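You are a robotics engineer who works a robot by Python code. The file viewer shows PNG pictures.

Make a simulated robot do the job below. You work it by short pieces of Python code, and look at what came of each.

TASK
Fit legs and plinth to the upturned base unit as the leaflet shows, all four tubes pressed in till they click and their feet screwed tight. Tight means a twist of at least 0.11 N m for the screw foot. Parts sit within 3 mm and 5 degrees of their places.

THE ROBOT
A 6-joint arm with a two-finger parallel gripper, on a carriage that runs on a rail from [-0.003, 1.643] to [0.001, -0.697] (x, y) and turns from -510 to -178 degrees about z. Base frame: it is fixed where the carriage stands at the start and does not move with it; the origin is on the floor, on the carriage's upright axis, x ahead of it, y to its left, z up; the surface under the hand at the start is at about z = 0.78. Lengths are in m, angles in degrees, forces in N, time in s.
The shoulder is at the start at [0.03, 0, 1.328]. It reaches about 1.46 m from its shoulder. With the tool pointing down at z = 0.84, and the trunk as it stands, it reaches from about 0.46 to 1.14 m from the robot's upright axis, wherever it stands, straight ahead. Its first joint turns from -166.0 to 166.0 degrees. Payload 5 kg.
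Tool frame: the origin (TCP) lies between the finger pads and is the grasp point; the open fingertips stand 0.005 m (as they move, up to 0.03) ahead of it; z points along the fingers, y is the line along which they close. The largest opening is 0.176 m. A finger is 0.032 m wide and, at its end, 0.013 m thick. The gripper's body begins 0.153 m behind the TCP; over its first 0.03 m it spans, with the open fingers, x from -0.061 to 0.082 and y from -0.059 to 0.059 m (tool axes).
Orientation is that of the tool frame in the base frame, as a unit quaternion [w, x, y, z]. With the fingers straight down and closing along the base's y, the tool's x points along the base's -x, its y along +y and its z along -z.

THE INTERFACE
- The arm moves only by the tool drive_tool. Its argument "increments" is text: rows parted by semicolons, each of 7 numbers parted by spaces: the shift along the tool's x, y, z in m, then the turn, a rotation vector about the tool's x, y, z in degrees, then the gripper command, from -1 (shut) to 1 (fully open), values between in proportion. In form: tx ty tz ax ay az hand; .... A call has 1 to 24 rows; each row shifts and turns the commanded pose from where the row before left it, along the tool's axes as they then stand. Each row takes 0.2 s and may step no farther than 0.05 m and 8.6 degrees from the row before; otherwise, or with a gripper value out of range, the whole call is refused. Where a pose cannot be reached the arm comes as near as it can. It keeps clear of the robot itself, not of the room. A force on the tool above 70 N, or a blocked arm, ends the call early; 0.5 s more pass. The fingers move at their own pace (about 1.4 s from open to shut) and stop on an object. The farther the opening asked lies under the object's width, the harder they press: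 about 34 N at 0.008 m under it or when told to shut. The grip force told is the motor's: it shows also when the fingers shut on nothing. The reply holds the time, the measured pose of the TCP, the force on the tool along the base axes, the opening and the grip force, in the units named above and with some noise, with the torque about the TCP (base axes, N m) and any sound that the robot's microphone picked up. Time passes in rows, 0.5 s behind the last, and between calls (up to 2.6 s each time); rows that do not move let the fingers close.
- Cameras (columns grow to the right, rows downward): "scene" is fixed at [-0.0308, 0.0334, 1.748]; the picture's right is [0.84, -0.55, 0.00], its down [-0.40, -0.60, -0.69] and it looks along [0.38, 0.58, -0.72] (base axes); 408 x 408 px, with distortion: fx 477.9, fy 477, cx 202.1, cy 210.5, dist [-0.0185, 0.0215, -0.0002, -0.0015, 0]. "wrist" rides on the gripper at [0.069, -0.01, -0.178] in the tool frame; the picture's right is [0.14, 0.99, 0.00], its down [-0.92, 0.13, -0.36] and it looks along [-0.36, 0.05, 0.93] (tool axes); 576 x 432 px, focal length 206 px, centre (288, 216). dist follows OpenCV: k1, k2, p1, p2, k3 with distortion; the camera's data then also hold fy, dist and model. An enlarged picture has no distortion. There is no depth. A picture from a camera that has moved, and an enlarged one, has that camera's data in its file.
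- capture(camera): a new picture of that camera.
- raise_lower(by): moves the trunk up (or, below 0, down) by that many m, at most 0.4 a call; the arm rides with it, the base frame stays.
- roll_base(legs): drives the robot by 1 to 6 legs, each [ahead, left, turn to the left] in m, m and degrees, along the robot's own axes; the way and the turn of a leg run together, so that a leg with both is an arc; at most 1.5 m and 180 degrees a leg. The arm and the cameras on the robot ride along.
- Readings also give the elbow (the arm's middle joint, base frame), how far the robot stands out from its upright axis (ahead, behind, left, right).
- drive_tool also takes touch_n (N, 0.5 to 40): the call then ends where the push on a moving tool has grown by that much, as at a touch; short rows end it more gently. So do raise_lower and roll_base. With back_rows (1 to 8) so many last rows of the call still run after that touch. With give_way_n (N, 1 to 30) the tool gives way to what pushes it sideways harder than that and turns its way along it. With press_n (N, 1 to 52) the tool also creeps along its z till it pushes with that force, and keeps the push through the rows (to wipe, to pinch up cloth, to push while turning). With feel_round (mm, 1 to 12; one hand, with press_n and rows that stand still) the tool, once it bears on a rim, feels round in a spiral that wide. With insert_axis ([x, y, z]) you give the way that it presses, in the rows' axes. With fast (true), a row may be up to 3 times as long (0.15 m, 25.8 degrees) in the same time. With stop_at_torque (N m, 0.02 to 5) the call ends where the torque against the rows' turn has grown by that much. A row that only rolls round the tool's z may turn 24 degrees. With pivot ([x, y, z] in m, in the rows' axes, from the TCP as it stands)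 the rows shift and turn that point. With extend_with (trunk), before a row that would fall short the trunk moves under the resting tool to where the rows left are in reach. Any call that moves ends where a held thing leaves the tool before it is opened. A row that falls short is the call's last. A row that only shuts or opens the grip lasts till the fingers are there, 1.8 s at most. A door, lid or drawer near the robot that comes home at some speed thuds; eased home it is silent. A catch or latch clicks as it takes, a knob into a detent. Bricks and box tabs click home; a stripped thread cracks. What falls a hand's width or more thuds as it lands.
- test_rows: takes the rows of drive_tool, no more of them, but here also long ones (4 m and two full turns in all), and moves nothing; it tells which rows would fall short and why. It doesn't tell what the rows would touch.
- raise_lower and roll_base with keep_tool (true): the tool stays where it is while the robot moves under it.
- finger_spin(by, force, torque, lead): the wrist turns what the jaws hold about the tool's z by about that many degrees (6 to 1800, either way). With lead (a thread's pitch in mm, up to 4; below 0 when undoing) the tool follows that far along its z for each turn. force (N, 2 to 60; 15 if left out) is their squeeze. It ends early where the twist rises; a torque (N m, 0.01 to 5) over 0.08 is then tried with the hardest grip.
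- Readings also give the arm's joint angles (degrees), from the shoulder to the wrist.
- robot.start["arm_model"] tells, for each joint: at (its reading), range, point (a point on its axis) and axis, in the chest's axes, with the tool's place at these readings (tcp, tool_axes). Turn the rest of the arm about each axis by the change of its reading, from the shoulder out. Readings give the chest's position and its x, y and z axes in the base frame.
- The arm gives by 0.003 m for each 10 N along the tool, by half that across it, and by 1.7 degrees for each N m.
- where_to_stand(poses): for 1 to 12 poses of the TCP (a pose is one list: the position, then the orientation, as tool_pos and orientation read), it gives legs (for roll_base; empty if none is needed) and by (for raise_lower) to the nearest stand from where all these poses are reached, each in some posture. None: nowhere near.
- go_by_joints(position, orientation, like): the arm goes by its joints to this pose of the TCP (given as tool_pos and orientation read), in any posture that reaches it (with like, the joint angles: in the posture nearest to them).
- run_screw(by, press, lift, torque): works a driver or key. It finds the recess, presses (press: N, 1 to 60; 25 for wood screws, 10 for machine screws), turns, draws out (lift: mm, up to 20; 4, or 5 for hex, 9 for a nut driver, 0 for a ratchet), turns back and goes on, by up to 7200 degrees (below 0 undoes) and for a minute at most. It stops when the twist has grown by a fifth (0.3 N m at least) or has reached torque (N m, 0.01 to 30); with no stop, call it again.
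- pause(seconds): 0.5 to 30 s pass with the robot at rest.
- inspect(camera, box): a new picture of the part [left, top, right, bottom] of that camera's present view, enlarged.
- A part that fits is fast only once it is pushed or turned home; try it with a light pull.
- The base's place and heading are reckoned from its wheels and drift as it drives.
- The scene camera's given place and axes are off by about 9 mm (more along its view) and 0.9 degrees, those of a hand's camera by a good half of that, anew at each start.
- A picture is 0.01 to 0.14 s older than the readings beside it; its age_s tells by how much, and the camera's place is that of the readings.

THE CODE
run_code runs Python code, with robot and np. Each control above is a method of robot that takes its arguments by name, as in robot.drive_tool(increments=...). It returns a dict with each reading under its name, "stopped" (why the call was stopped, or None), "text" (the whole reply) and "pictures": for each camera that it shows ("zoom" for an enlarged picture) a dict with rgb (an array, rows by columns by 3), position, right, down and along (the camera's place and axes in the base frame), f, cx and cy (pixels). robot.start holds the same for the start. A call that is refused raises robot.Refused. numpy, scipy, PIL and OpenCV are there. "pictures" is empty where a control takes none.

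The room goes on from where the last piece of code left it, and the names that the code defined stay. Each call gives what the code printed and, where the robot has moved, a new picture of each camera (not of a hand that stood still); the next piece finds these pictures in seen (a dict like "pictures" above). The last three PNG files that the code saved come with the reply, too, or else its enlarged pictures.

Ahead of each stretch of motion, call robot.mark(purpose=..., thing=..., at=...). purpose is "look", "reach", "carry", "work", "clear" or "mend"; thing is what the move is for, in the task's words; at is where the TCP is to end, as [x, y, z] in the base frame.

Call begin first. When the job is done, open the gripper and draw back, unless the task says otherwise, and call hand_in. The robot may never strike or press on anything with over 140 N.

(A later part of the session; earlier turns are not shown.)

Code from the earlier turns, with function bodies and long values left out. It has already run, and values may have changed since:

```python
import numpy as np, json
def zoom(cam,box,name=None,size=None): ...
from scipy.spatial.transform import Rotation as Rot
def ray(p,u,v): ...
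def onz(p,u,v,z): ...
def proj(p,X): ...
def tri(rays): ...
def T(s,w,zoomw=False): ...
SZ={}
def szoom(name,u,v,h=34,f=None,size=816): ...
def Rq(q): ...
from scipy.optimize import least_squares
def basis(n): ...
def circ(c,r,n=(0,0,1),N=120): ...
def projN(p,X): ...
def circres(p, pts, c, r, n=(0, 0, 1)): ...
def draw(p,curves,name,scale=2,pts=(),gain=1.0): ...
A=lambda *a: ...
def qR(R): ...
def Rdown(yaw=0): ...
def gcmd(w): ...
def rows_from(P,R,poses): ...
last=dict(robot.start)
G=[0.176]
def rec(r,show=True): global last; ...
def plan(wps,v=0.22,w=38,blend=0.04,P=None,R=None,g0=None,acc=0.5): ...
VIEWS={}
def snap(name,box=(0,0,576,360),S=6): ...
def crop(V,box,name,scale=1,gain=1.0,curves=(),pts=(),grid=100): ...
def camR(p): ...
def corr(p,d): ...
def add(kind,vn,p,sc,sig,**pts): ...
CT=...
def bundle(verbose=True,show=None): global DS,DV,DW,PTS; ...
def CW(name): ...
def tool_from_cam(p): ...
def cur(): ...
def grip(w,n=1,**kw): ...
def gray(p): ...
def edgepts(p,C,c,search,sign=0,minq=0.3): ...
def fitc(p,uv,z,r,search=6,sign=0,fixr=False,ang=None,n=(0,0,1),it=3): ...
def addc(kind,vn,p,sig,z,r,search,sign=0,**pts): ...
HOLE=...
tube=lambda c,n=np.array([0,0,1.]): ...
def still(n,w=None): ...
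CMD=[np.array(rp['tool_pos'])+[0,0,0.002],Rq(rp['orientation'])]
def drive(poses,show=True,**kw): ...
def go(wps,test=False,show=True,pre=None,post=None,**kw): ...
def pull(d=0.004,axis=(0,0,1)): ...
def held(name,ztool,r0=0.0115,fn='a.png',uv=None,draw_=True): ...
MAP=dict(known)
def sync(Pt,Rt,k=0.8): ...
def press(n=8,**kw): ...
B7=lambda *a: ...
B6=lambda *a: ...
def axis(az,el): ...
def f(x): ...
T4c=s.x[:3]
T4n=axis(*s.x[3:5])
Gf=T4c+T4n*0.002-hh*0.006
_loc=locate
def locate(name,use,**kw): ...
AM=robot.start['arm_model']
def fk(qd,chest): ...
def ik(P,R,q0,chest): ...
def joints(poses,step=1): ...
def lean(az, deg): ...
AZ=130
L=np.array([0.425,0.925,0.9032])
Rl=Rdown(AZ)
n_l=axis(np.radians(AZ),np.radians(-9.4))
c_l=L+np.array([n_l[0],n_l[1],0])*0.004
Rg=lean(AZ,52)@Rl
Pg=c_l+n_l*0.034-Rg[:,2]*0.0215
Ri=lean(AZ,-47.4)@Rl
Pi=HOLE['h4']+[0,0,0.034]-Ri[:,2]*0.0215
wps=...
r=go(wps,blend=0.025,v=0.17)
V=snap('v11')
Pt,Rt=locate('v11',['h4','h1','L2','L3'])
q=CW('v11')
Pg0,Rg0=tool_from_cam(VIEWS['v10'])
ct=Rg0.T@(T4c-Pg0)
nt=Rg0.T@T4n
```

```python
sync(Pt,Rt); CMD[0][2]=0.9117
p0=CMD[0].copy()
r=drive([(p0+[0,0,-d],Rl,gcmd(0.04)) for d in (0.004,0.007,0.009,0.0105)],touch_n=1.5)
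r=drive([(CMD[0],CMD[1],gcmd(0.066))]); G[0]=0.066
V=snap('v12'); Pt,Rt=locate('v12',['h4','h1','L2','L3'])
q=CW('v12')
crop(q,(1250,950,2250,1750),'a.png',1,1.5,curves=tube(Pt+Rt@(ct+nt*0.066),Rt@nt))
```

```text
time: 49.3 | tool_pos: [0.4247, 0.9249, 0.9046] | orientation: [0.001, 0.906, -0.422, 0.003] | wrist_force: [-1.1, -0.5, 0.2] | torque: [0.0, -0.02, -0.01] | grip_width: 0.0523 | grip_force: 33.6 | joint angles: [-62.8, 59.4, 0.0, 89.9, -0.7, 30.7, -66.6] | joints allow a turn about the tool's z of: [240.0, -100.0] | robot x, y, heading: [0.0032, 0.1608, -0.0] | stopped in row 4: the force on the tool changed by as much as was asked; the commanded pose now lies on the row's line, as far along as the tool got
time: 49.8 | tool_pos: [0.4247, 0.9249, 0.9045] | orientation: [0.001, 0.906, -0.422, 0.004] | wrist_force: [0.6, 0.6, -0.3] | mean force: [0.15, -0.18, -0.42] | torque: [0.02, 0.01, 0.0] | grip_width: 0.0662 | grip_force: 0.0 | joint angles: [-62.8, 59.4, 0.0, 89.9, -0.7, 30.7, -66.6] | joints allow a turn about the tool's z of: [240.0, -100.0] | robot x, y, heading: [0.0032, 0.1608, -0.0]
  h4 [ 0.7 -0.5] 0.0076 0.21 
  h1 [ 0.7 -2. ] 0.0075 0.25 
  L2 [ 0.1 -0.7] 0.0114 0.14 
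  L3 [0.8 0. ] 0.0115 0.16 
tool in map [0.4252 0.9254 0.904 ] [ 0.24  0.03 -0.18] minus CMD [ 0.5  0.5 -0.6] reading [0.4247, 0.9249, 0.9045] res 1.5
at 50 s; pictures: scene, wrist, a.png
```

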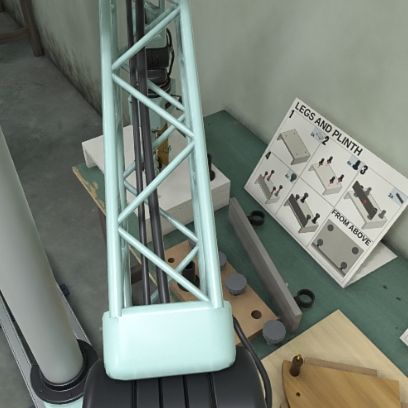

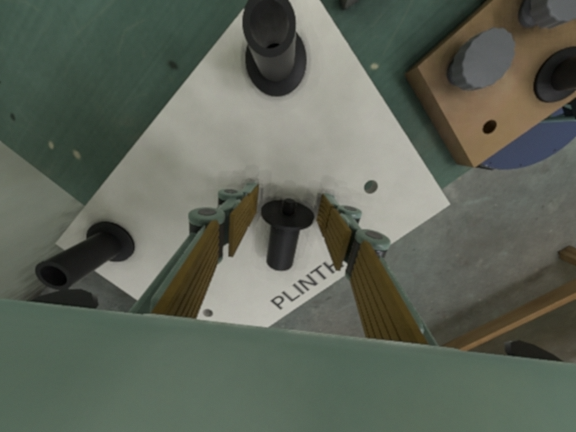

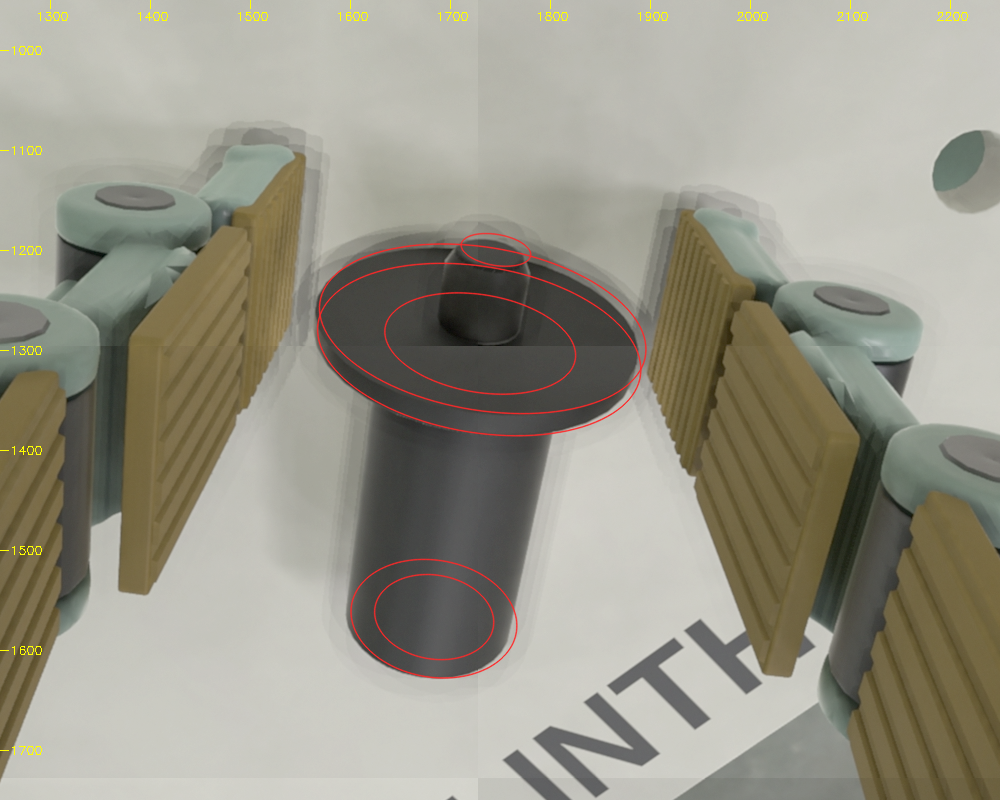

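```python
sync(Pt,Rt,0.5)
c_l=Pt+Rt@(ct+[0,-0.0004,0]); n_l=Rt@nt; c_l[2]=0.8647+0.0265
AZ=np.degrees(np.arctan2(n_l[1],n_l[0])); print(c_l,n_l,AZ)
TH=56; Rg=lean(AZ,TH)@Rdown(AZ); Pg=c_l+n_l*0.034-Rg[:,2]*0.0212
robot.mark(purpose='reach',thing='tube',at=Pg.tolist())
wps=[((CMD[0]+Pg)/2+[0,0,0.005],lean(AZ,TH/2)@Rdown(AZ),0.066),(Pg,Rg,0.058)]
for az2 in (130,145,160):
    Ri=lean(az2,TH-99.4)@Rdown(az2); Pi=HOLE['h4']+[0,0,0.034]-Ri[:,2]*0.0215
    print(az2);joints(plan(wps+[(Pg+[0,0,0.05],Rg,0.02),(Pi+[0,0,0.05],Ri,0.02),(Pi,Ri,0.02)],P=CMD[0],R=CMD[1]),8)
r=go(wps,w=35)
V=snap('v13',(96,0,480,360)); Pt,Rt=locate('v13',['h4','L3'])
q=CW('v13')
crop(q,(1250,850,2250,1650),'a.png',1,1.5,curves=tube(c_l+n_l*0.066,n_l))
```

```text
[0.4228 0.9274 0.8912] [-0.6335  0.7556 -0.1667] 129.9760766718475
130
0 [0.424 0.926 0.904] [-64.  60.   0.  89.  -4.  32. -63.] 0.0
8 [0.39  0.967 0.921] [-80.  81.   0.  50. -40.  92. -35.] 0.0
16 [0.389 0.894 0.957] [-64.  53.   0.  98.  -0.  29. -66.] 0.0
24 [0.387 0.838 0.914] [ -45.   60.    0.  110.   84.   43. -165.] 0.0
145
0 [0.424 0.926 0.904] [-64.  60.   0.  89.  -4.  32. -63.] 0.0
8 [0.39  0.967 0.922] [-80.  81.   0.  50. -40.  92. -35.] 0.0
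16 [0.39  0.896 0.957] [-64.  54.   0.  94.   2.  35. -76.] 0.0
24 [0.39  0.841 0.914] [ -45.   62.    0.  101.   64.   49. -157.] 0.0
160
0 [0.424 0.926 0.904] [-63.  60.   0.  89.  -3.  32. -64.] 0.0
8 [0.39  0.966 0.913] [-80.  82.   0.  49. -40.  92. -35.] 0.0
16 [0.391 0.903 0.956] [-65.  56.   0.  89.  -5.  42. -76.] 0.0
24 [0.392 0.844 0.924] [ -46.   64.    0.   92.   49.   57. -153.] 0.0
25 [0.392 0.844 0.914] [ -46.   64.    0.   92.   49.   56. -154.] 0.0
time: 52.3 | tool_pos: [0.3908, 0.968, 0.8992] | orientation: [0.197, 0.8, -0.374, 0.425] | wrist_force: [-0.2, 0.6, 4.1] | torque: [-0.18, 0.01, 0.02] | grip_width: 0.0587 | grip_force: 0.8 | joint angles: [-79.8, 82.9, 0.0, 48.3, -39.5, 91.6, -35.1] | joints allow a turn about the tool's z of: [200.0, -130.0] | robot x, y, heading: [0.0032, 0.1608, -0.0]
off target mm [0.5 0.5 2.5] deg [ 0.26 -0.1   0.01]
  h4 [ 0.3 -0.3] 0.0072 0.53 
  L3 [ 0.1 -0.2] 0.0125 0.53 REJECT
tool in map [0.39   0.9662 0.9003] [ 0.34 -0.15  0.01] minus CMD [ 0.  -0.3  3. ] reading [0.3908, 0.968, 0.8992] res 0.0
at 52 s; pictures: scene, wrist, a.png
```

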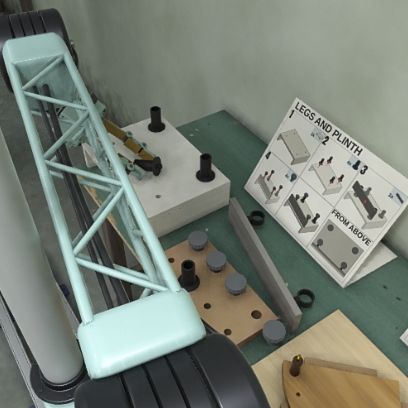

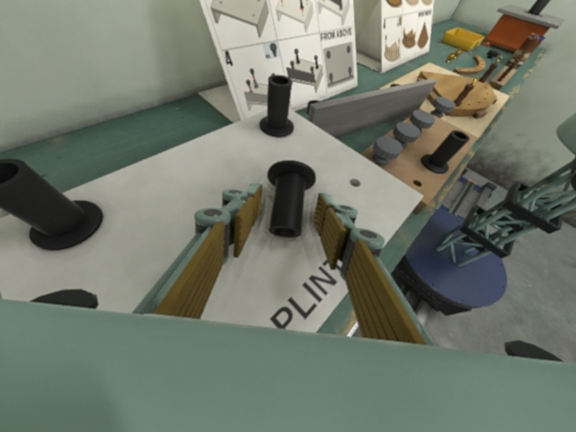

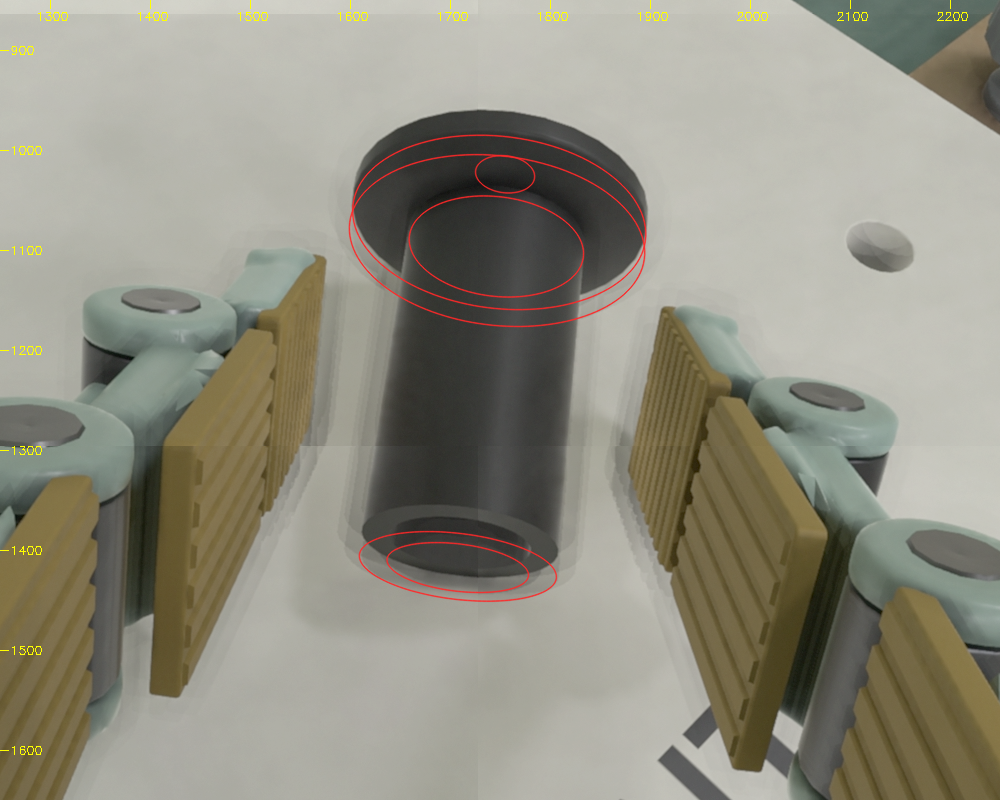

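```python
V=snap('v13'); DV.pop('v13'); q=CW('v13')
crop(q,(0,300,2700,1650),'a.png',0.6,1.3,curves=tube(c_l+n_l*0.066,n_l)+tube(MAP['L3'][0])+tube(MAP['L2'][0])+[circ(HOLE['h4'],0.0075)],pts=[PTS['c4']])
p=szoom('t4g',140,162,34); draw(corr(p,DS),tube(c_l+n_l*0.066,n_l),'b.png',2,gain=1.3)
print(tool_from_cam(V)[0],last['tool_pos'],fk(last['joint angles'],np.array(last['chest position']))[0])
```

```text
[0.3902 0.9661 0.9005] [0.3908, 0.968, 0.8992] [0.3904 0.9676 0.8996]
at 52 s; pictures: a.png, b.png
```

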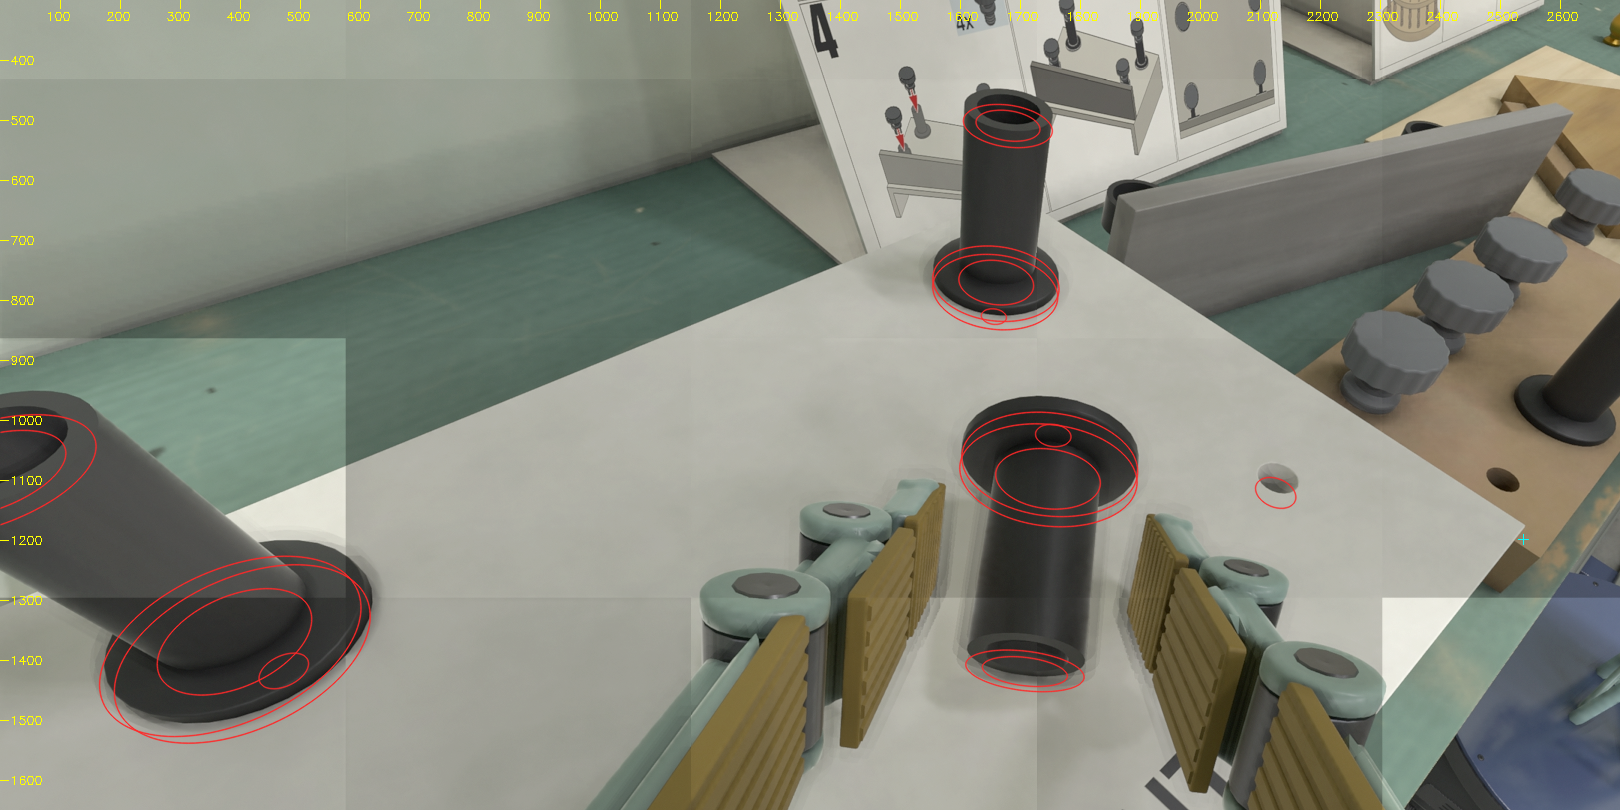

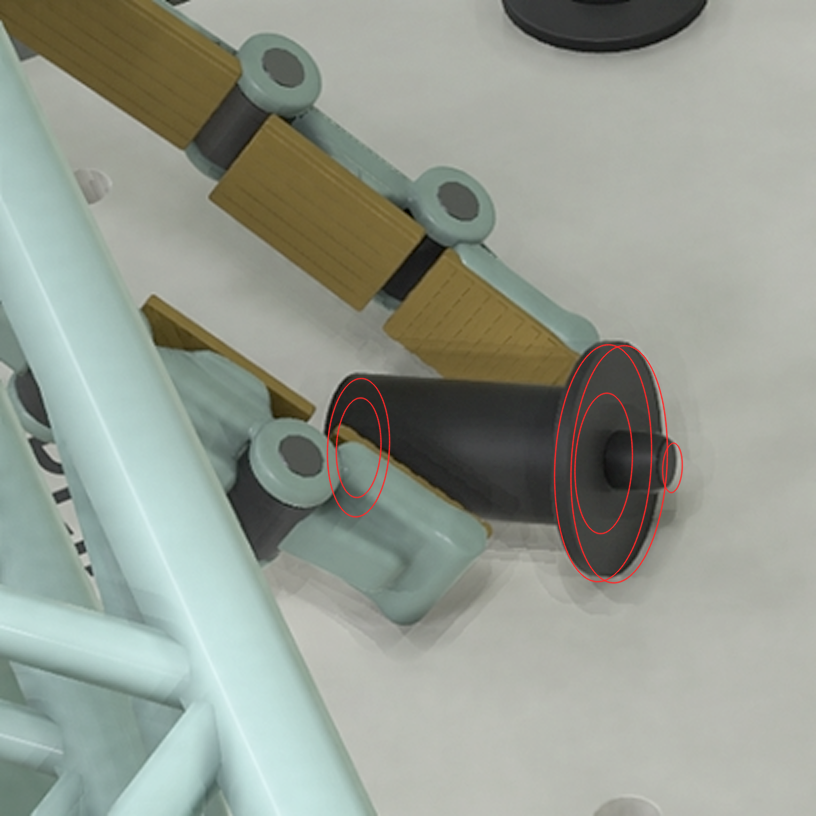

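```python
def locate(name,use,search=16,pts=None,verbose=True,sp=0.0015,sr=0.15,d0=None,sz=None):
    V=VIEWS[name]; d=np.zeros(6) if d0 is None else np.array(d0,float); Pc,Rc=tool_from_cam(V)
    ct_=corr(CT,DW)
    def tp(d):
        q=corr(V,DW+d); Rt=camR(q)@camR(ct_).T; return q['position']-Rt@ct_['position'],Rt
    def solve(Xs,us,d):
        def f(d): return np.r_[(projN(corr(V,DW+d),Xs)-np.array(us)).ravel()/1.2,d[:3]/sp,d[3:]/np.radians(sr),[] if sz is None else (tp(d)[0][2]-(Pc[2]+last['tool_pos'][2])/2)/sz]
        return least_squares(f,d,x_scale=0.001,loss='soft_l1')
    if pts and d0 is None and sr>0.5: d=solve([p[0] for p in pts],[p[1] for p in pts],d).x
    q=corr(V,DW+d); Xs=[];us=[]
    for n in use:
        X,r0,sg=MAP[n]; uv=projN(q,X)[0]; u,v=uv
        if not(40<u<3416 and 40<v<2000 and V['rgb'][int(v),int(u)].sum()+V['rgb'][int(v)+30,int(u)+30].sum()>0): continue
        try:
            e,c,rr,m=fitc(q,uv,X[2],r0,search,sg); e,c,rr,m=fitc(q,e,X[2],rr,4,sg)
        except Exception as ex: print(n,'failed');continue
        good=m<0.5 and abs(rr-r0)<0.0004
        if verbose: print(' ',n,np.round((c-X)[:2]*1e3,1),round(rr,4),round(m,2),'' if good else 'REJECT')
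        if good: Xs.append(X);us.append(e)
    for X,uv in (pts or []): Xs.append(X);us.append(uv)
    s=solve(Xs,us,d); DV[name]=s.x; Pt,Rt=tp(s.x)
    if verbose: print('tool in map',Pt,'rot-CMD',np.round(np.degrees(Rot.from_matrix(Rt@CMD[1].T).as_rotvec()),2),'pos-CMD',np.round((Pt-CMD[0])*1e3,1),'reading',last['tool_pos'],'res',np.round(np.abs(s.fun[:2*len(Xs)]).max(),1),'d',np.round(s.x[:3]*1e3,1),np.round(np.degrees(s.x[3:]),2))
    return Pt,Rt
Bq=lambda u,v:(u/0.6,v/0.6+300)
Pt,Rt=locate('v13',['h4','L3','thp'],pts=[(PTS['c4'],Bq(1525,525)),(PTS['pRm'],Bq(1556,103)),(PTS['pFm'],Bq(1572,113)),(PTS['pFp'],Bq(1139,212)),(PTS['pRp'],Bq(1119,195))],sp=0.004,sr=1.5,search=8)
q=CW('v13')
crop(q,(0,300,2700,1650),'a.png',0.6,1.3,curves=tube(c_l+n_l*0.066,n_l)+tube(MAP['L3'][0])+tube(MAP['L2'][0])+[circ(HOLE['h4'],0.0075)],pts=[PTS['c4']])
print('contact in tool',Rt.T@(c_l+n_l*0.034-Pt),Rt.T@n_l,'tip low',(Pt+Rt@[-0.0154,0,0.03])[2])
```

```text
h4 [0.4 0.6] 0.0075 0.3 
  L3 [1.7 1. ] 0.0113 0.27 
  thp [-0.   0.7] 0.0083 0.18 
tool in map [0.3879 0.9697 0.8976] rot-CMD [ 0.37  0.15 -0.16] pos-CMD [-2.   3.1  0.2] reading [0.3908, 0.968, 0.8992] res 4.6 d [-2.   4.2 -0. ] [-0.26  0.24  0.01]
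contact in tool [0.0021 0.0004 0.0244] [-0.6943  0.003  -0.7196] tip low 0.8679227089041546
at 52 s; pictures: a.png
```

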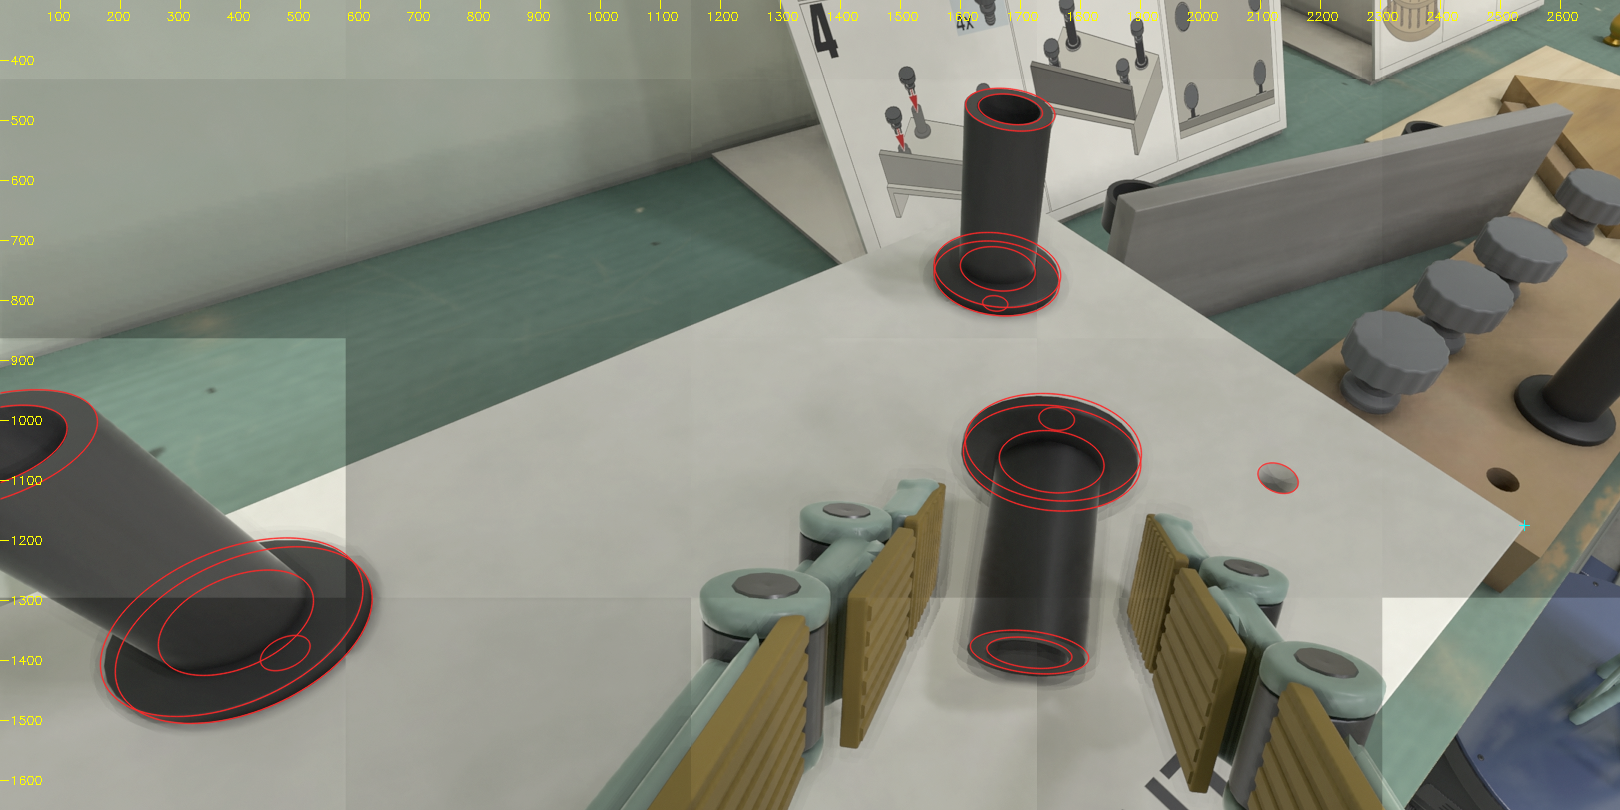

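```python
hl=np.array([np.cos(np.radians(AZ)),np.sin(np.radians(AZ)),0])
pp=CMD[0]+[0,0,0.003]-hl*0.003
r=drive([(pp,CMD[1],gcmd(0.05)),(pp,CMD[1],gcmd(0.02))]); G[0]=0.02
V=snap('v14',(192,144,384,288)); ct_=corr(CT,DW); Vt=dict(ct_); Vt['rgb']=V['rgb']
def fit_tube(Vt,c,n,fix_y=False):
    # Vt in the tool frame; c: centre of the flange's underside
    for it in range(4):
        sets=[]
        for (s_,r_,sel) in ((0.066,0.0113,None),(0.066,0.0158,None),(0.0,0.0268,'far')):
            C=circ(c+n*s_,r_,n,90); pts,ok=edgepts(Vt,C,c+n*s_,[10,5,3,3][it])
            if sel: ok&=(C-c)@np.array([1,0,0])>0.008
            sets.append((s_,r_,pts[ok]))
        a,b,_=basis(n)
        def f(x):
            nn=n+a*x[3]+b*x[4];nn/=np.linalg.norm(nn)
            return np.concatenate([circres(Vt,p_,x[:3]+nn*s_,r_,nn) for s_,r_,p_ in sets]+[[x[3]/0.02,x[4]/0.01]])
        s=least_squares(f,np.r_[c,0,0],x_scale=[.001]*3+[.02]*2,loss='cauchy',f_scale=0.7,diff_step=None)
        c=s.x[:3];n=n+a*s.x[3]+b*s.x[4];n/=np.linalg.norm(n)
    print('tube in tool',c,n,'med',np.median(np.abs(s.fun))); return c,n
c0=Rt.T@(c_l-Pt-[0,0,0.0015]+hl*0.003); n0=Rt.T@n_l; c0[1]=0.0003;n0[1]=0
c4t,n4t=fit_tube(Vt,c0,n0)
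crop(Vt,(1400,850,2100,1550),'a.png',1.3,1.6,curves=tube(c4t+n4t*0.066,n4t)); print(c0,n0)
```

```text
time: 53.2 | tool_pos: [0.3922, 0.9625, 0.9024] | orientation: [0.198, 0.8, -0.374, 0.426] | wrist_force: [0.6, -0.4, 0.6] | torque: [-0.02, 0.01, 0.03] | grip_width: 0.0314 | grip_force: 33.9 | joint angles: [-79.7, 82.5, 0.0, 49.3, -39.7, 91.2, -35.0] | joints allow a turn about the tool's z of: [200.0, -130.0] | robot x, y, heading: [0.0032, 0.1608, -0.0]
tube in tool [0.0203 0.0005 0.0512] [-0.6827 -0.0025 -0.7307] med 0.6828357861696619
[0.0228 0.0003 0.0472] [-0.6943  0.     -0.7196]
at 53 s; pictures: scene, wrist, a.png
```

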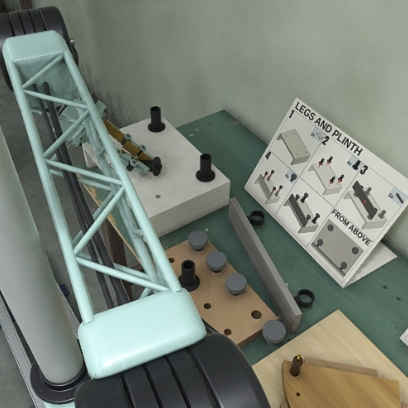

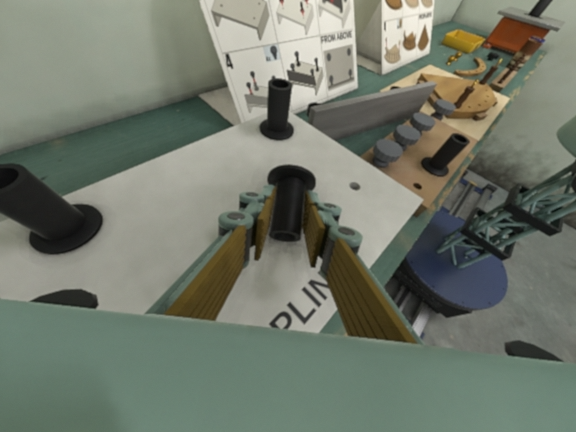

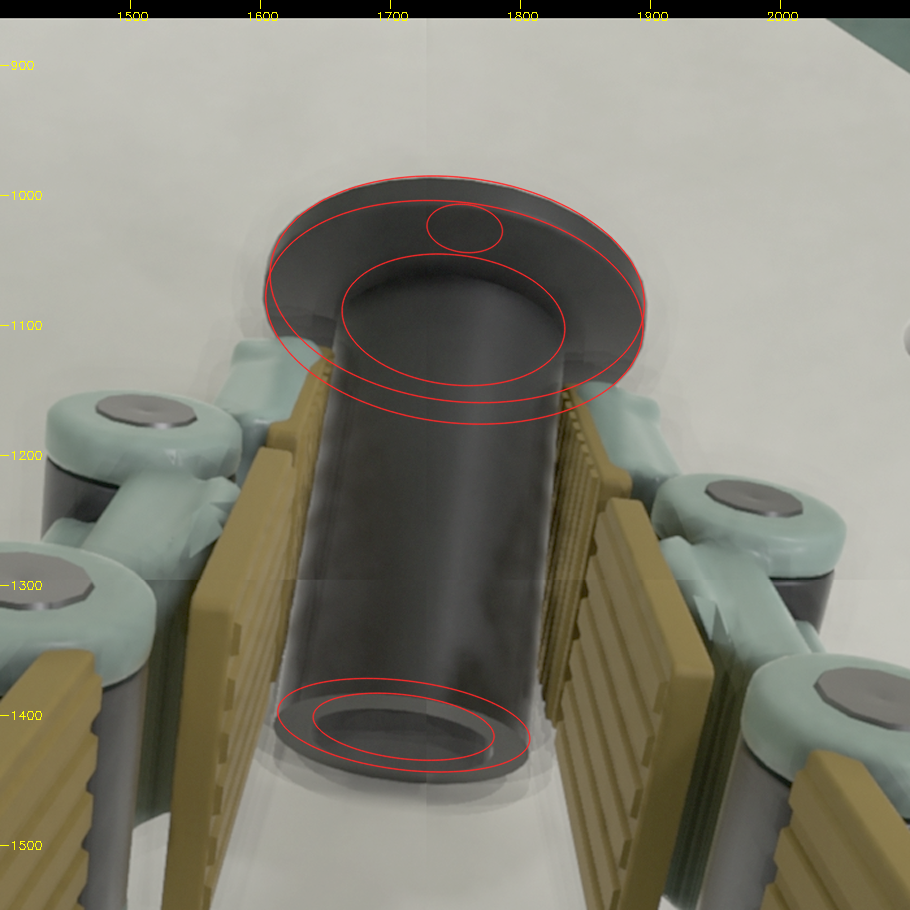

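```python
Bm=lambda *a:np.array(a,float)/1.3+[1400,850]
a_,b_,_=basis(n0)
def f(x):
    nn=n0+a_*x[3]+b_*x[4];nn/=np.linalg.norm(nn);c=x[:3]
    return np.r_[circres(Vt,Bm((273,725),(530,750),(395,694),(430,783)),c+nn*0.0657,0.0158,nn),circres(Vt,Bm((314,728),(492,750),(392,710)),c+nn*0.0657,0.0114,nn),
       circres(Vt,Bm((430,178),(300,225),(600,235),(645,310),(265,290)),c,0.0268,nn),x[3]/0.008,x[4]/0.005]
s=least_squares(f,np.r_[c0,0,0],x_scale=[.001]*3+[.02]*2,loss='soft_l1');print(s.x,np.round(s.fun,1))
c4t=s.x[:3];n4t=n0+a_*s.x[3]+b_*s.x[4];n4t/=np.linalg.norm(n4t)
crop(Vt,(1400,850,2100,1550),'a.png',1.3,1.6,curves=tube(c4t+n4t*0.066,n4t))
print('axis crosses pad centre at z',c4t[2]-c4t[0]/n4t[0]*n4t[2])
def upright(az2):
    R=lean(az2,-44)@Rdown(az2); v=R@n4t; ax=np.cross(v,[0,0,1.]); return Rot.from_rotvec(ax/np.linalg.norm(ax)*np.arcsin(np.linalg.norm(ax))).as_matrix()@R
Ri=upright(140); ldir=-Ri[:,2].copy(); ldir[2]=0; ldir/=np.linalg.norm(ldir)
Pi=HOLE['h4']-Ri@c4t; print(Pi,np.degrees(np.arccos(-Ri[2,2])))
wps=[(CMD[0]+[0,0,0.045],CMD[1],0.02),(Pi+[0,0,0.06]-ldir*0.003,Ri,0.02),(Pi+[0,0,0.03]-ldir*0.003,Ri,0.02)]
poses=plan(wps,P=CMD[0],R=CMD[1],w=38,blend=0.03)
joints(poses,3); print([round(min((P+R@(c4t-n4t*0.0125))[2],(circ(c4t,0.027,n4t)@R.T+P)[:,2].min())-0.8647,3) for P,R,g in poses])
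go(wps,test=True,w=38,blend=0.03)
```

```text
[ 0.0204  0.0001  0.0469  0.0067 -0.0015] [ 2.1  1.1  1.2 -0.5 -2.  -1.  -0.9  2.7 -4.3 -0.8  0.6  1.3  0.8 -0.3]
axis crosses pad centre at z 0.025490005857546842
[0.3916 0.838  0.9127] 43.59315221319054
0 [0.392 0.964 0.909] [-80.  82.   0.  50. -40.  91. -35.] 0.0
3 [0.392 0.948 0.949] [-77.  71.   0.  65. -34.  76. -36.] 0.0
6 [0.391 0.922 0.955] [-72.  60.   0.  83. -23.  52. -45.] 0.0
9 [0.39  0.895 0.961] [-64.  54.   0.  95.   1.  33. -73.] 0.0
12 [0.39  0.868 0.967] [ -54.   53.    0.  103.   44.   31. -123.] 0.0
15 [0.389 0.842 0.971] [ -45.   56.    0.  105.   67.   47. -155.] 0.0
17 [0.389 0.84  0.943] [ -45.   59.    0.  105.   69.   47. -158.] 0.0
[np.float64(0.009), np.float64(0.034), np.float64(0.041), np.float64(0.037), np.float64(0.034), np.float64(0.031), np.float64(0.03), np.float64(0.029), np.float64(0.029), np.float64(0.03), np.float64(0.033), np.float64(0.036), np.float64(0.039), np.float64(0.041), np.float64(0.043), np.float64(0.045), np.float64(0.026), np.float64(0.017)]
18 rows: every row is in reach
at 53 s; pictures: scene, wrist, a.png
```

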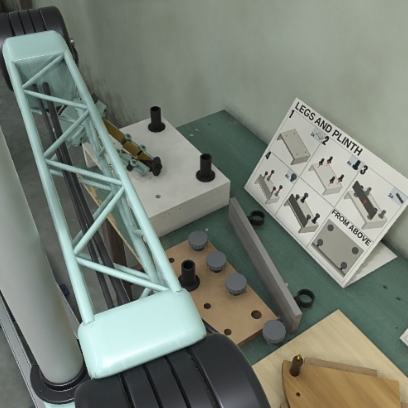

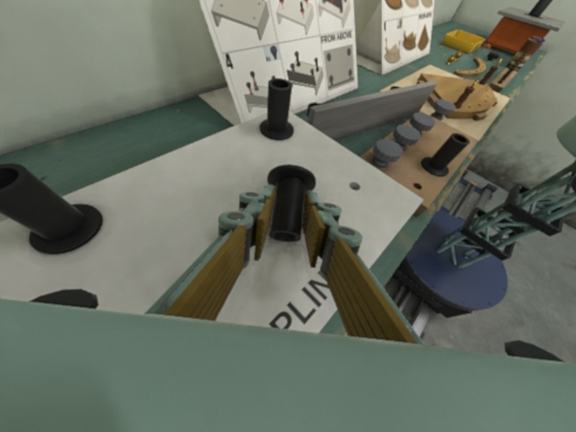

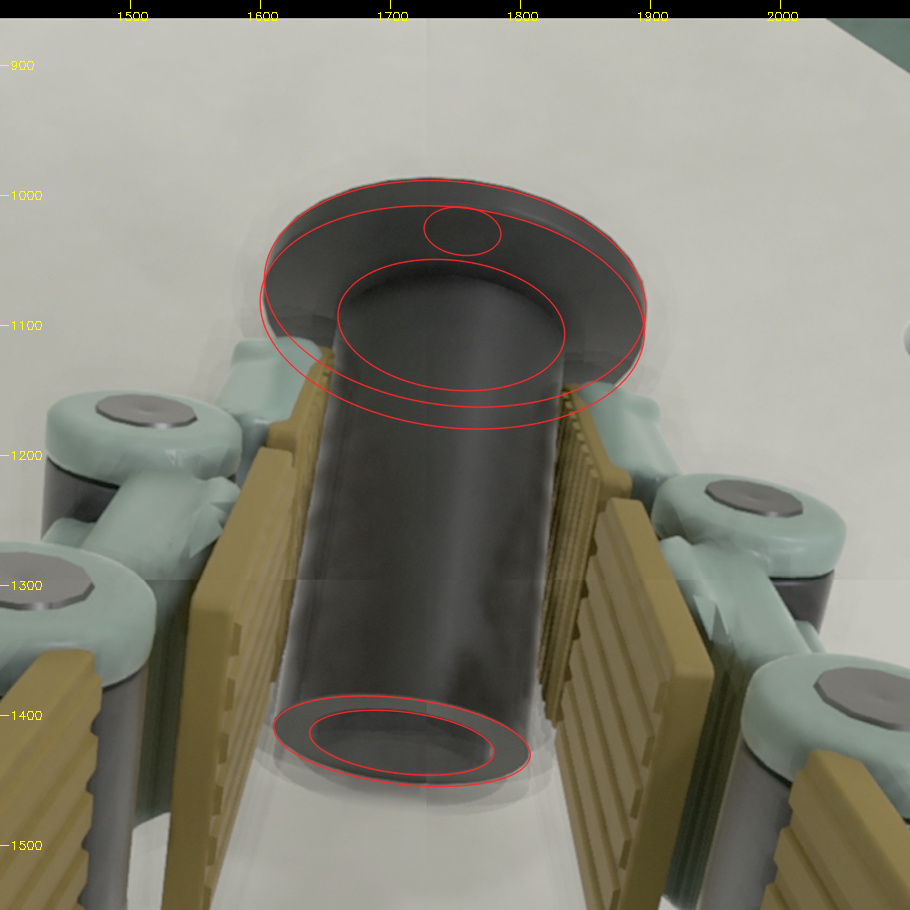

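```python
robot.mark(purpose='carry',thing='tube',at=Pi.tolist())
r=go(wps,w=38,blend=0.03)
V=snap('v15'); q=CW('v15')
Pc,Rc=tool_from_cam(V)
crop(q,(0,300,3456,2100),'a.png',0.45,1.3,curves=tube(Pc+Rc@(c4t+n4t*0.066),Rc@n4t)+tube(MAP['L3'][0])+tube(MAP['L2'][0])+[circ(HOLE['h4'],0.0075),circ(HOLE['h1'],0.0075)],pts=[PTS['c4']])
crop(q,(1400,750,2100,1550),'b.png',1.3,1.5)
p=szoom('t4i',160,178,34); draw(corr(p,DS),tube(Pc+Rc@(c4t+n4t*0.066),Rc@n4t)+[circ(HOLE['h4'],0.0075)],'c.png',2,gain=1.3)
```

```text
time: 57.2 | tool_pos: [0.3904, 0.8403, 0.9442] | orientation: [-0.127, 0.873, -0.317, -0.349] | wrist_force: [-0.7, -0.1, -1.0] | torque: [0.06, 0.02, -0.01] | grip_width: 0.0314 | grip_force: 33.6 | joint angles: [-44.7, 59.1, 0.0, 104.6, 68.9, 47.5, -157.8] | joints allow a turn about the tool's z of: [330.0, -10.0] | robot x, y, heading: [0.0032, 0.1608, -0.0]
off target mm [ 0.8 -0.1  0.7] deg [ 0.11 -0.06  0.05]
at 57 s; pictures: scene, wrist, a.png, b.png, c.png
```

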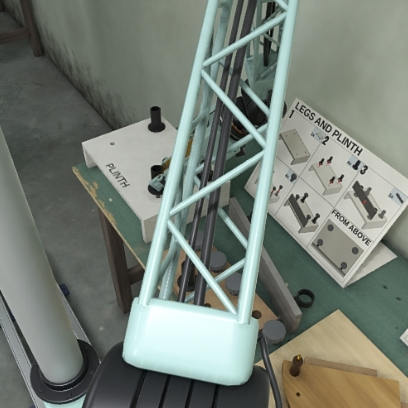

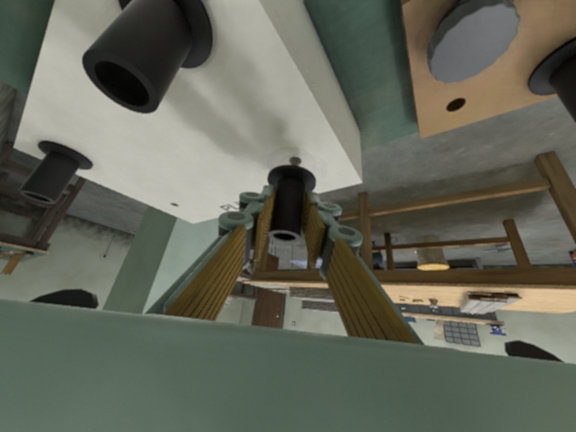

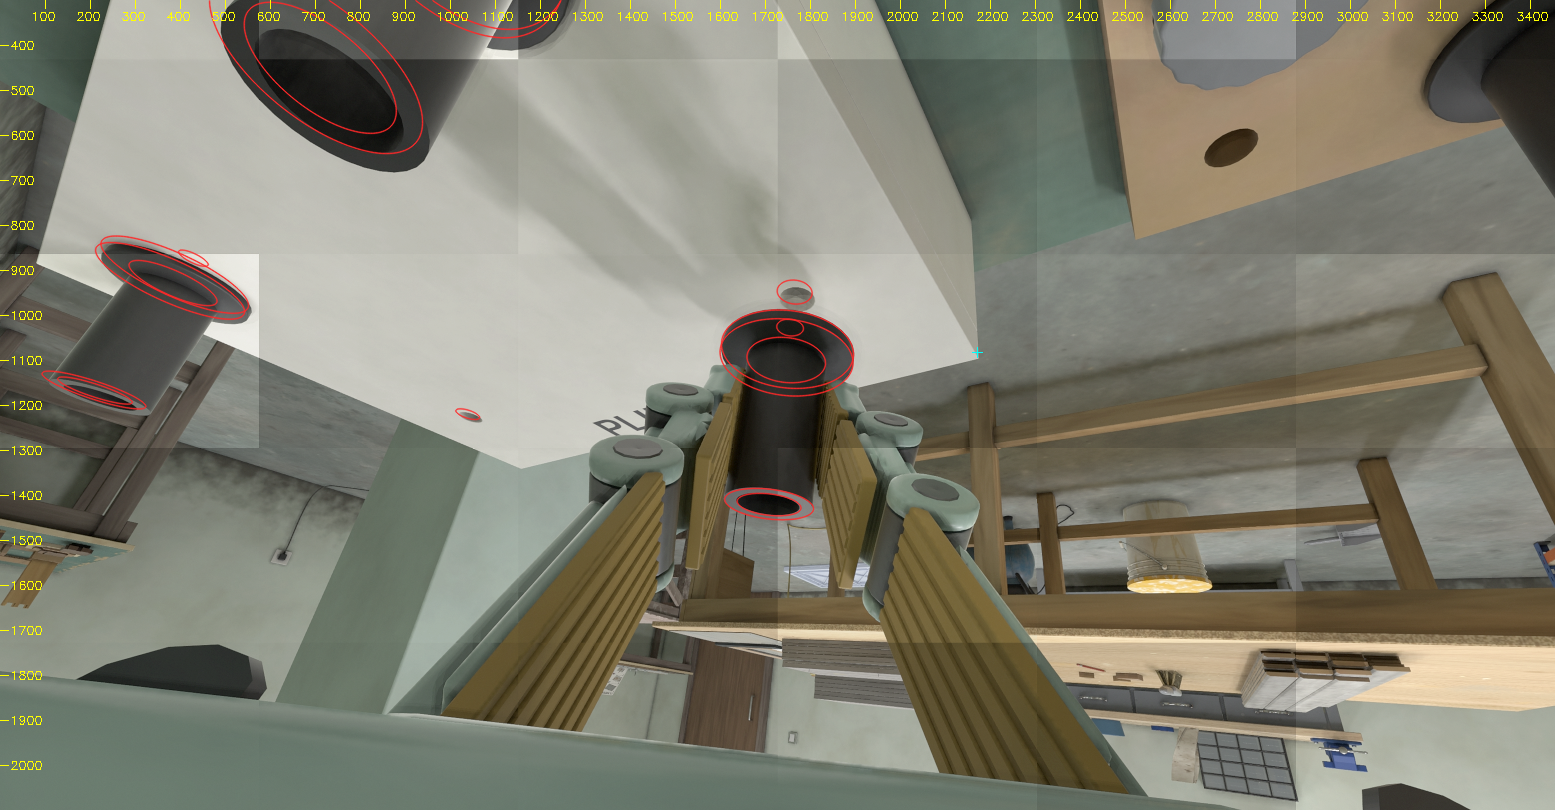

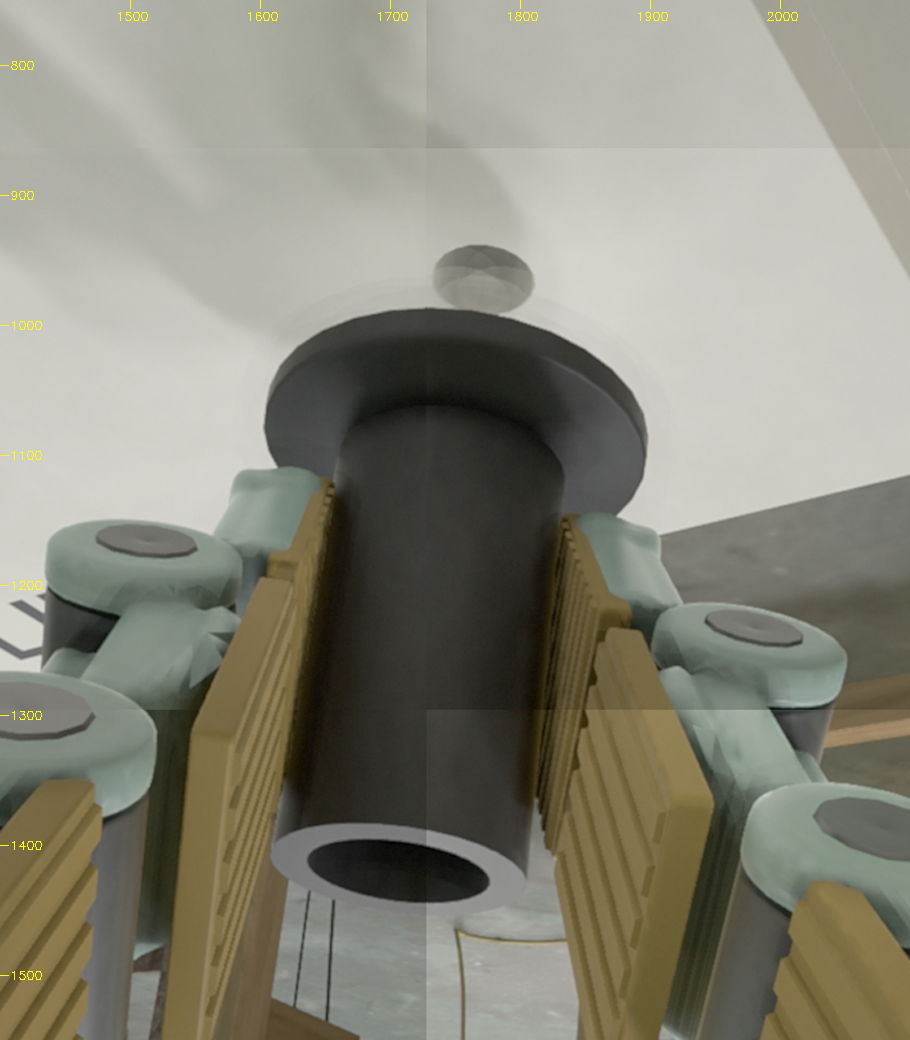

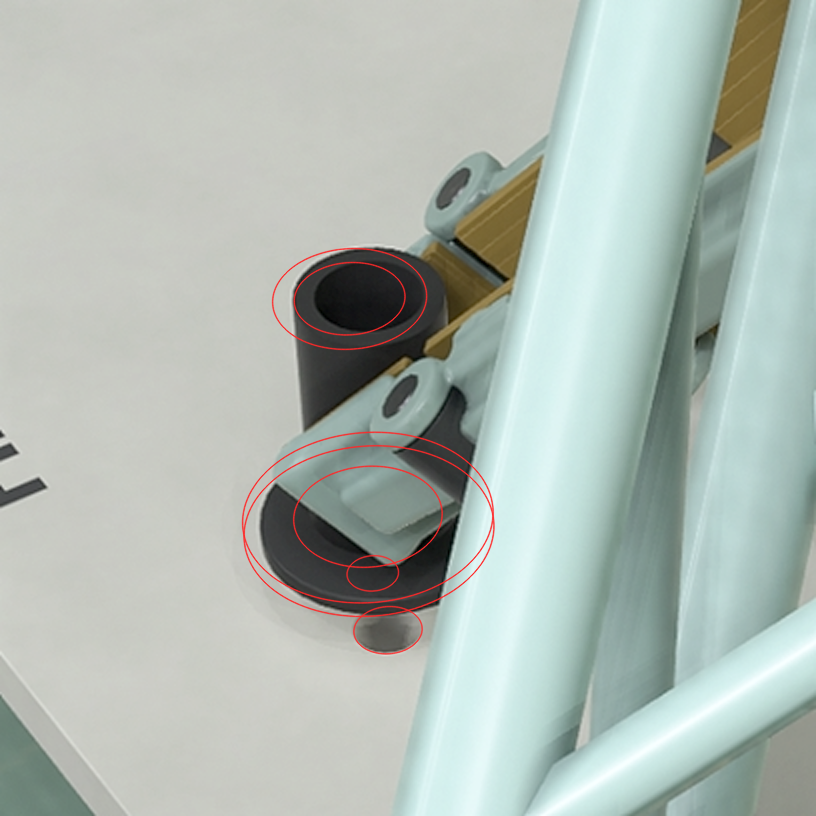

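```python
Bq=lambda u,v:(u/0.45,v/0.45+300)
Pt,Rt=locate('v15',['h4','L3','thp','h1','L2'],pts=[(PTS['c4'],Bq(979,358)),(PTS['tcFp'],Bq(1135,239)),(HOLE['h4'],(1400+484/1.3,750+279/1.3))],sp=0.004,sr=0.6,search=8)
q=CW('v15'); qs=corr(SZ['t4i'],DS)
Bm=lambda *a:np.array(a,float)/1.3+[1400,750]
def f(x):
    c=x[:3];nn=np.array([x[3],x[4],1]);nn/=np.linalg.norm(nn)
    return np.r_[circres(q,Bm((272,853),(528,880),(395,823),(430,913)),c+nn*0.0657,0.0158,nn),circres(q,Bm((308,858),(490,880),(392,839),(410,901)),c+nn*0.0657,0.0114,nn),
       circres(q,Bm((430,308),(300,356),(600,365),(646,440),(265,422)),c,0.0268,nn),
       2*circres(qs,A((294,300),(447,293),(372,247)),c+nn*0.0657,0.0158,nn),2*circres(qs,A((315,297),(423,293),(368,259),(368,331)),c+nn*0.0657,0.0114,nn),2*circres(qs,A((261,525),(385,613),(300,587)),c,0.0268,nn),x[3]/0.02,x[4]/0.02]
s=least_squares(f,np.r_[Pt+Rt@c4t,0,0],x_scale=[.001]*3+[.02]*2,loss='soft_l1');print(s.x,np.round(s.fun,1))
cw=s.x[:3];nw=np.array([s.x[3],s.x[4],1]);nw/=np.linalg.norm(nw)
print('peg tip - hole',(cw-nw*0.0125-HOLE['h4'])*1e3,'tilt',np.degrees(s.x[3:5]),'in tool',Rt.T@(cw-Pt),Rt.T@nw)
```

```text
h4 [-0.2  0.3] 0.0076 0.26 
  L3 [ 0.3 -0.1] 0.0114 0.48 
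  thp [-1.  -0.6] 0.0084 0.19 
  h1 [ 3.2 -7. ] 0.0071 0.43 
  L2 [ 0.5 -6.9] 0.0106 0.57 REJECT
tool in map [0.392  0.8394 0.9414] rot-CMD [ 0.05 -0.16 -0.01] pos-CMD [ 2.8 -0.6 -1.3] reading [0.3904, 0.8403, 0.9442] res 2.5 d [-1.1 -1.6 -1.1] [ 0.14 -0.02  0.02]
[ 0.3796  0.8499  0.8943  0.0115 -0.0059] [-0.4  1.   1.2 -3.1 -0.5 -0.8 -0.4 -3.   0.5 -6.6 -1.8  0.7  0.4  0.
  1.1  0.2  0.2 -1.8  1.9 -1.2  0.1  0.4 -4.6  0.6 -0.3]
peg tip - hole [ 1.4808  0.7724 17.1043] tilt [ 0.6578 -0.3361] in tool [ 0.0206 -0.      0.0454] [-0.6793 -0.0039 -0.7339]
at 57 s; pictures: none, as the robot has not moved
```

```python
ax=np.cross(nw,[0,0,1.]); dR=Rot.from_rotvec(ax*0.8).as_matrix(); tip=cw-nw*0.0125
Pn=CMD[0]+(dR@(Pt-tip)-(Pt-tip))+np.array([-0.0015,-0.0008,-0.0155]); Rn=dR@CMD[1]
r=go([(Pn,Rn,0.02)],v=0.05,show=False)
robot.mark(purpose='work',thing='tube',at=(Pn+[0,0,-0.014]).tolist())
r=press(press_n=35,feel_round=4,insert_axis=(Rn.T@[0,0,-1.]).tolist())
if 'snap' in r['text'] or 'click' in r['text']: r=pull(0.004)
p=szoom('t4j',160,182,34); draw(corr(p,DS),tube(HOLE['h4']+[0,0,0.066]),'c.png',2,gain=1.3)
```

```text
off target mm [ 0.4 -1.   2.1] deg [0.19 0.04 0.19]
time: 61.7 | tool_pos: [0.3885, 0.8402, 0.9144] | orientation: [-0.13, 0.873, -0.307, -0.356] | wrist_force: [-1.0, -2.2, 3.1] | mean force: [0.48, 0.25, 6.76] | torque: [0.02, 0.12, 0.07] | grip_width: 0.0314 | grip_force: 33.8 | joint angles: [-44.5, 61.7, 0.0, 103.4, 69.9, 47.9, -160.6] | joints allow a turn about the tool's z of: [330.0, -10.0] | the tool went since the first touch: [0.001, -0.0002, -0.0015] | robot x, y, heading: [0.0032, 0.1608, -0.0] | heard: snap | stopped in row 8: it sank and bears again, or is held from two sides; the commanded pose is now the measured one
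time: 62.6 | tool_pos: [0.3883, 0.8405, 0.9151] | orientation: [-0.128, 0.874, -0.307, -0.354] | wrist_force: [-1.4, -2.5, -9.9] | mean force: [-1.25, -2.24, -9.78] | torque: [-0.06, 0.05, 0.11] | grip_width: 0.0314 | grip_force: 33.9 | joint angles: [-44.7, 61.6, 0.0, 103.6, 69.9, 47.6, -160.4] | joints allow a turn about the tool's z of: [330.0, -10.0] | robot x, y, heading: [0.0032, 0.1608, -0.0]
at 63 s; pictures: scene, wrist, c.png
```

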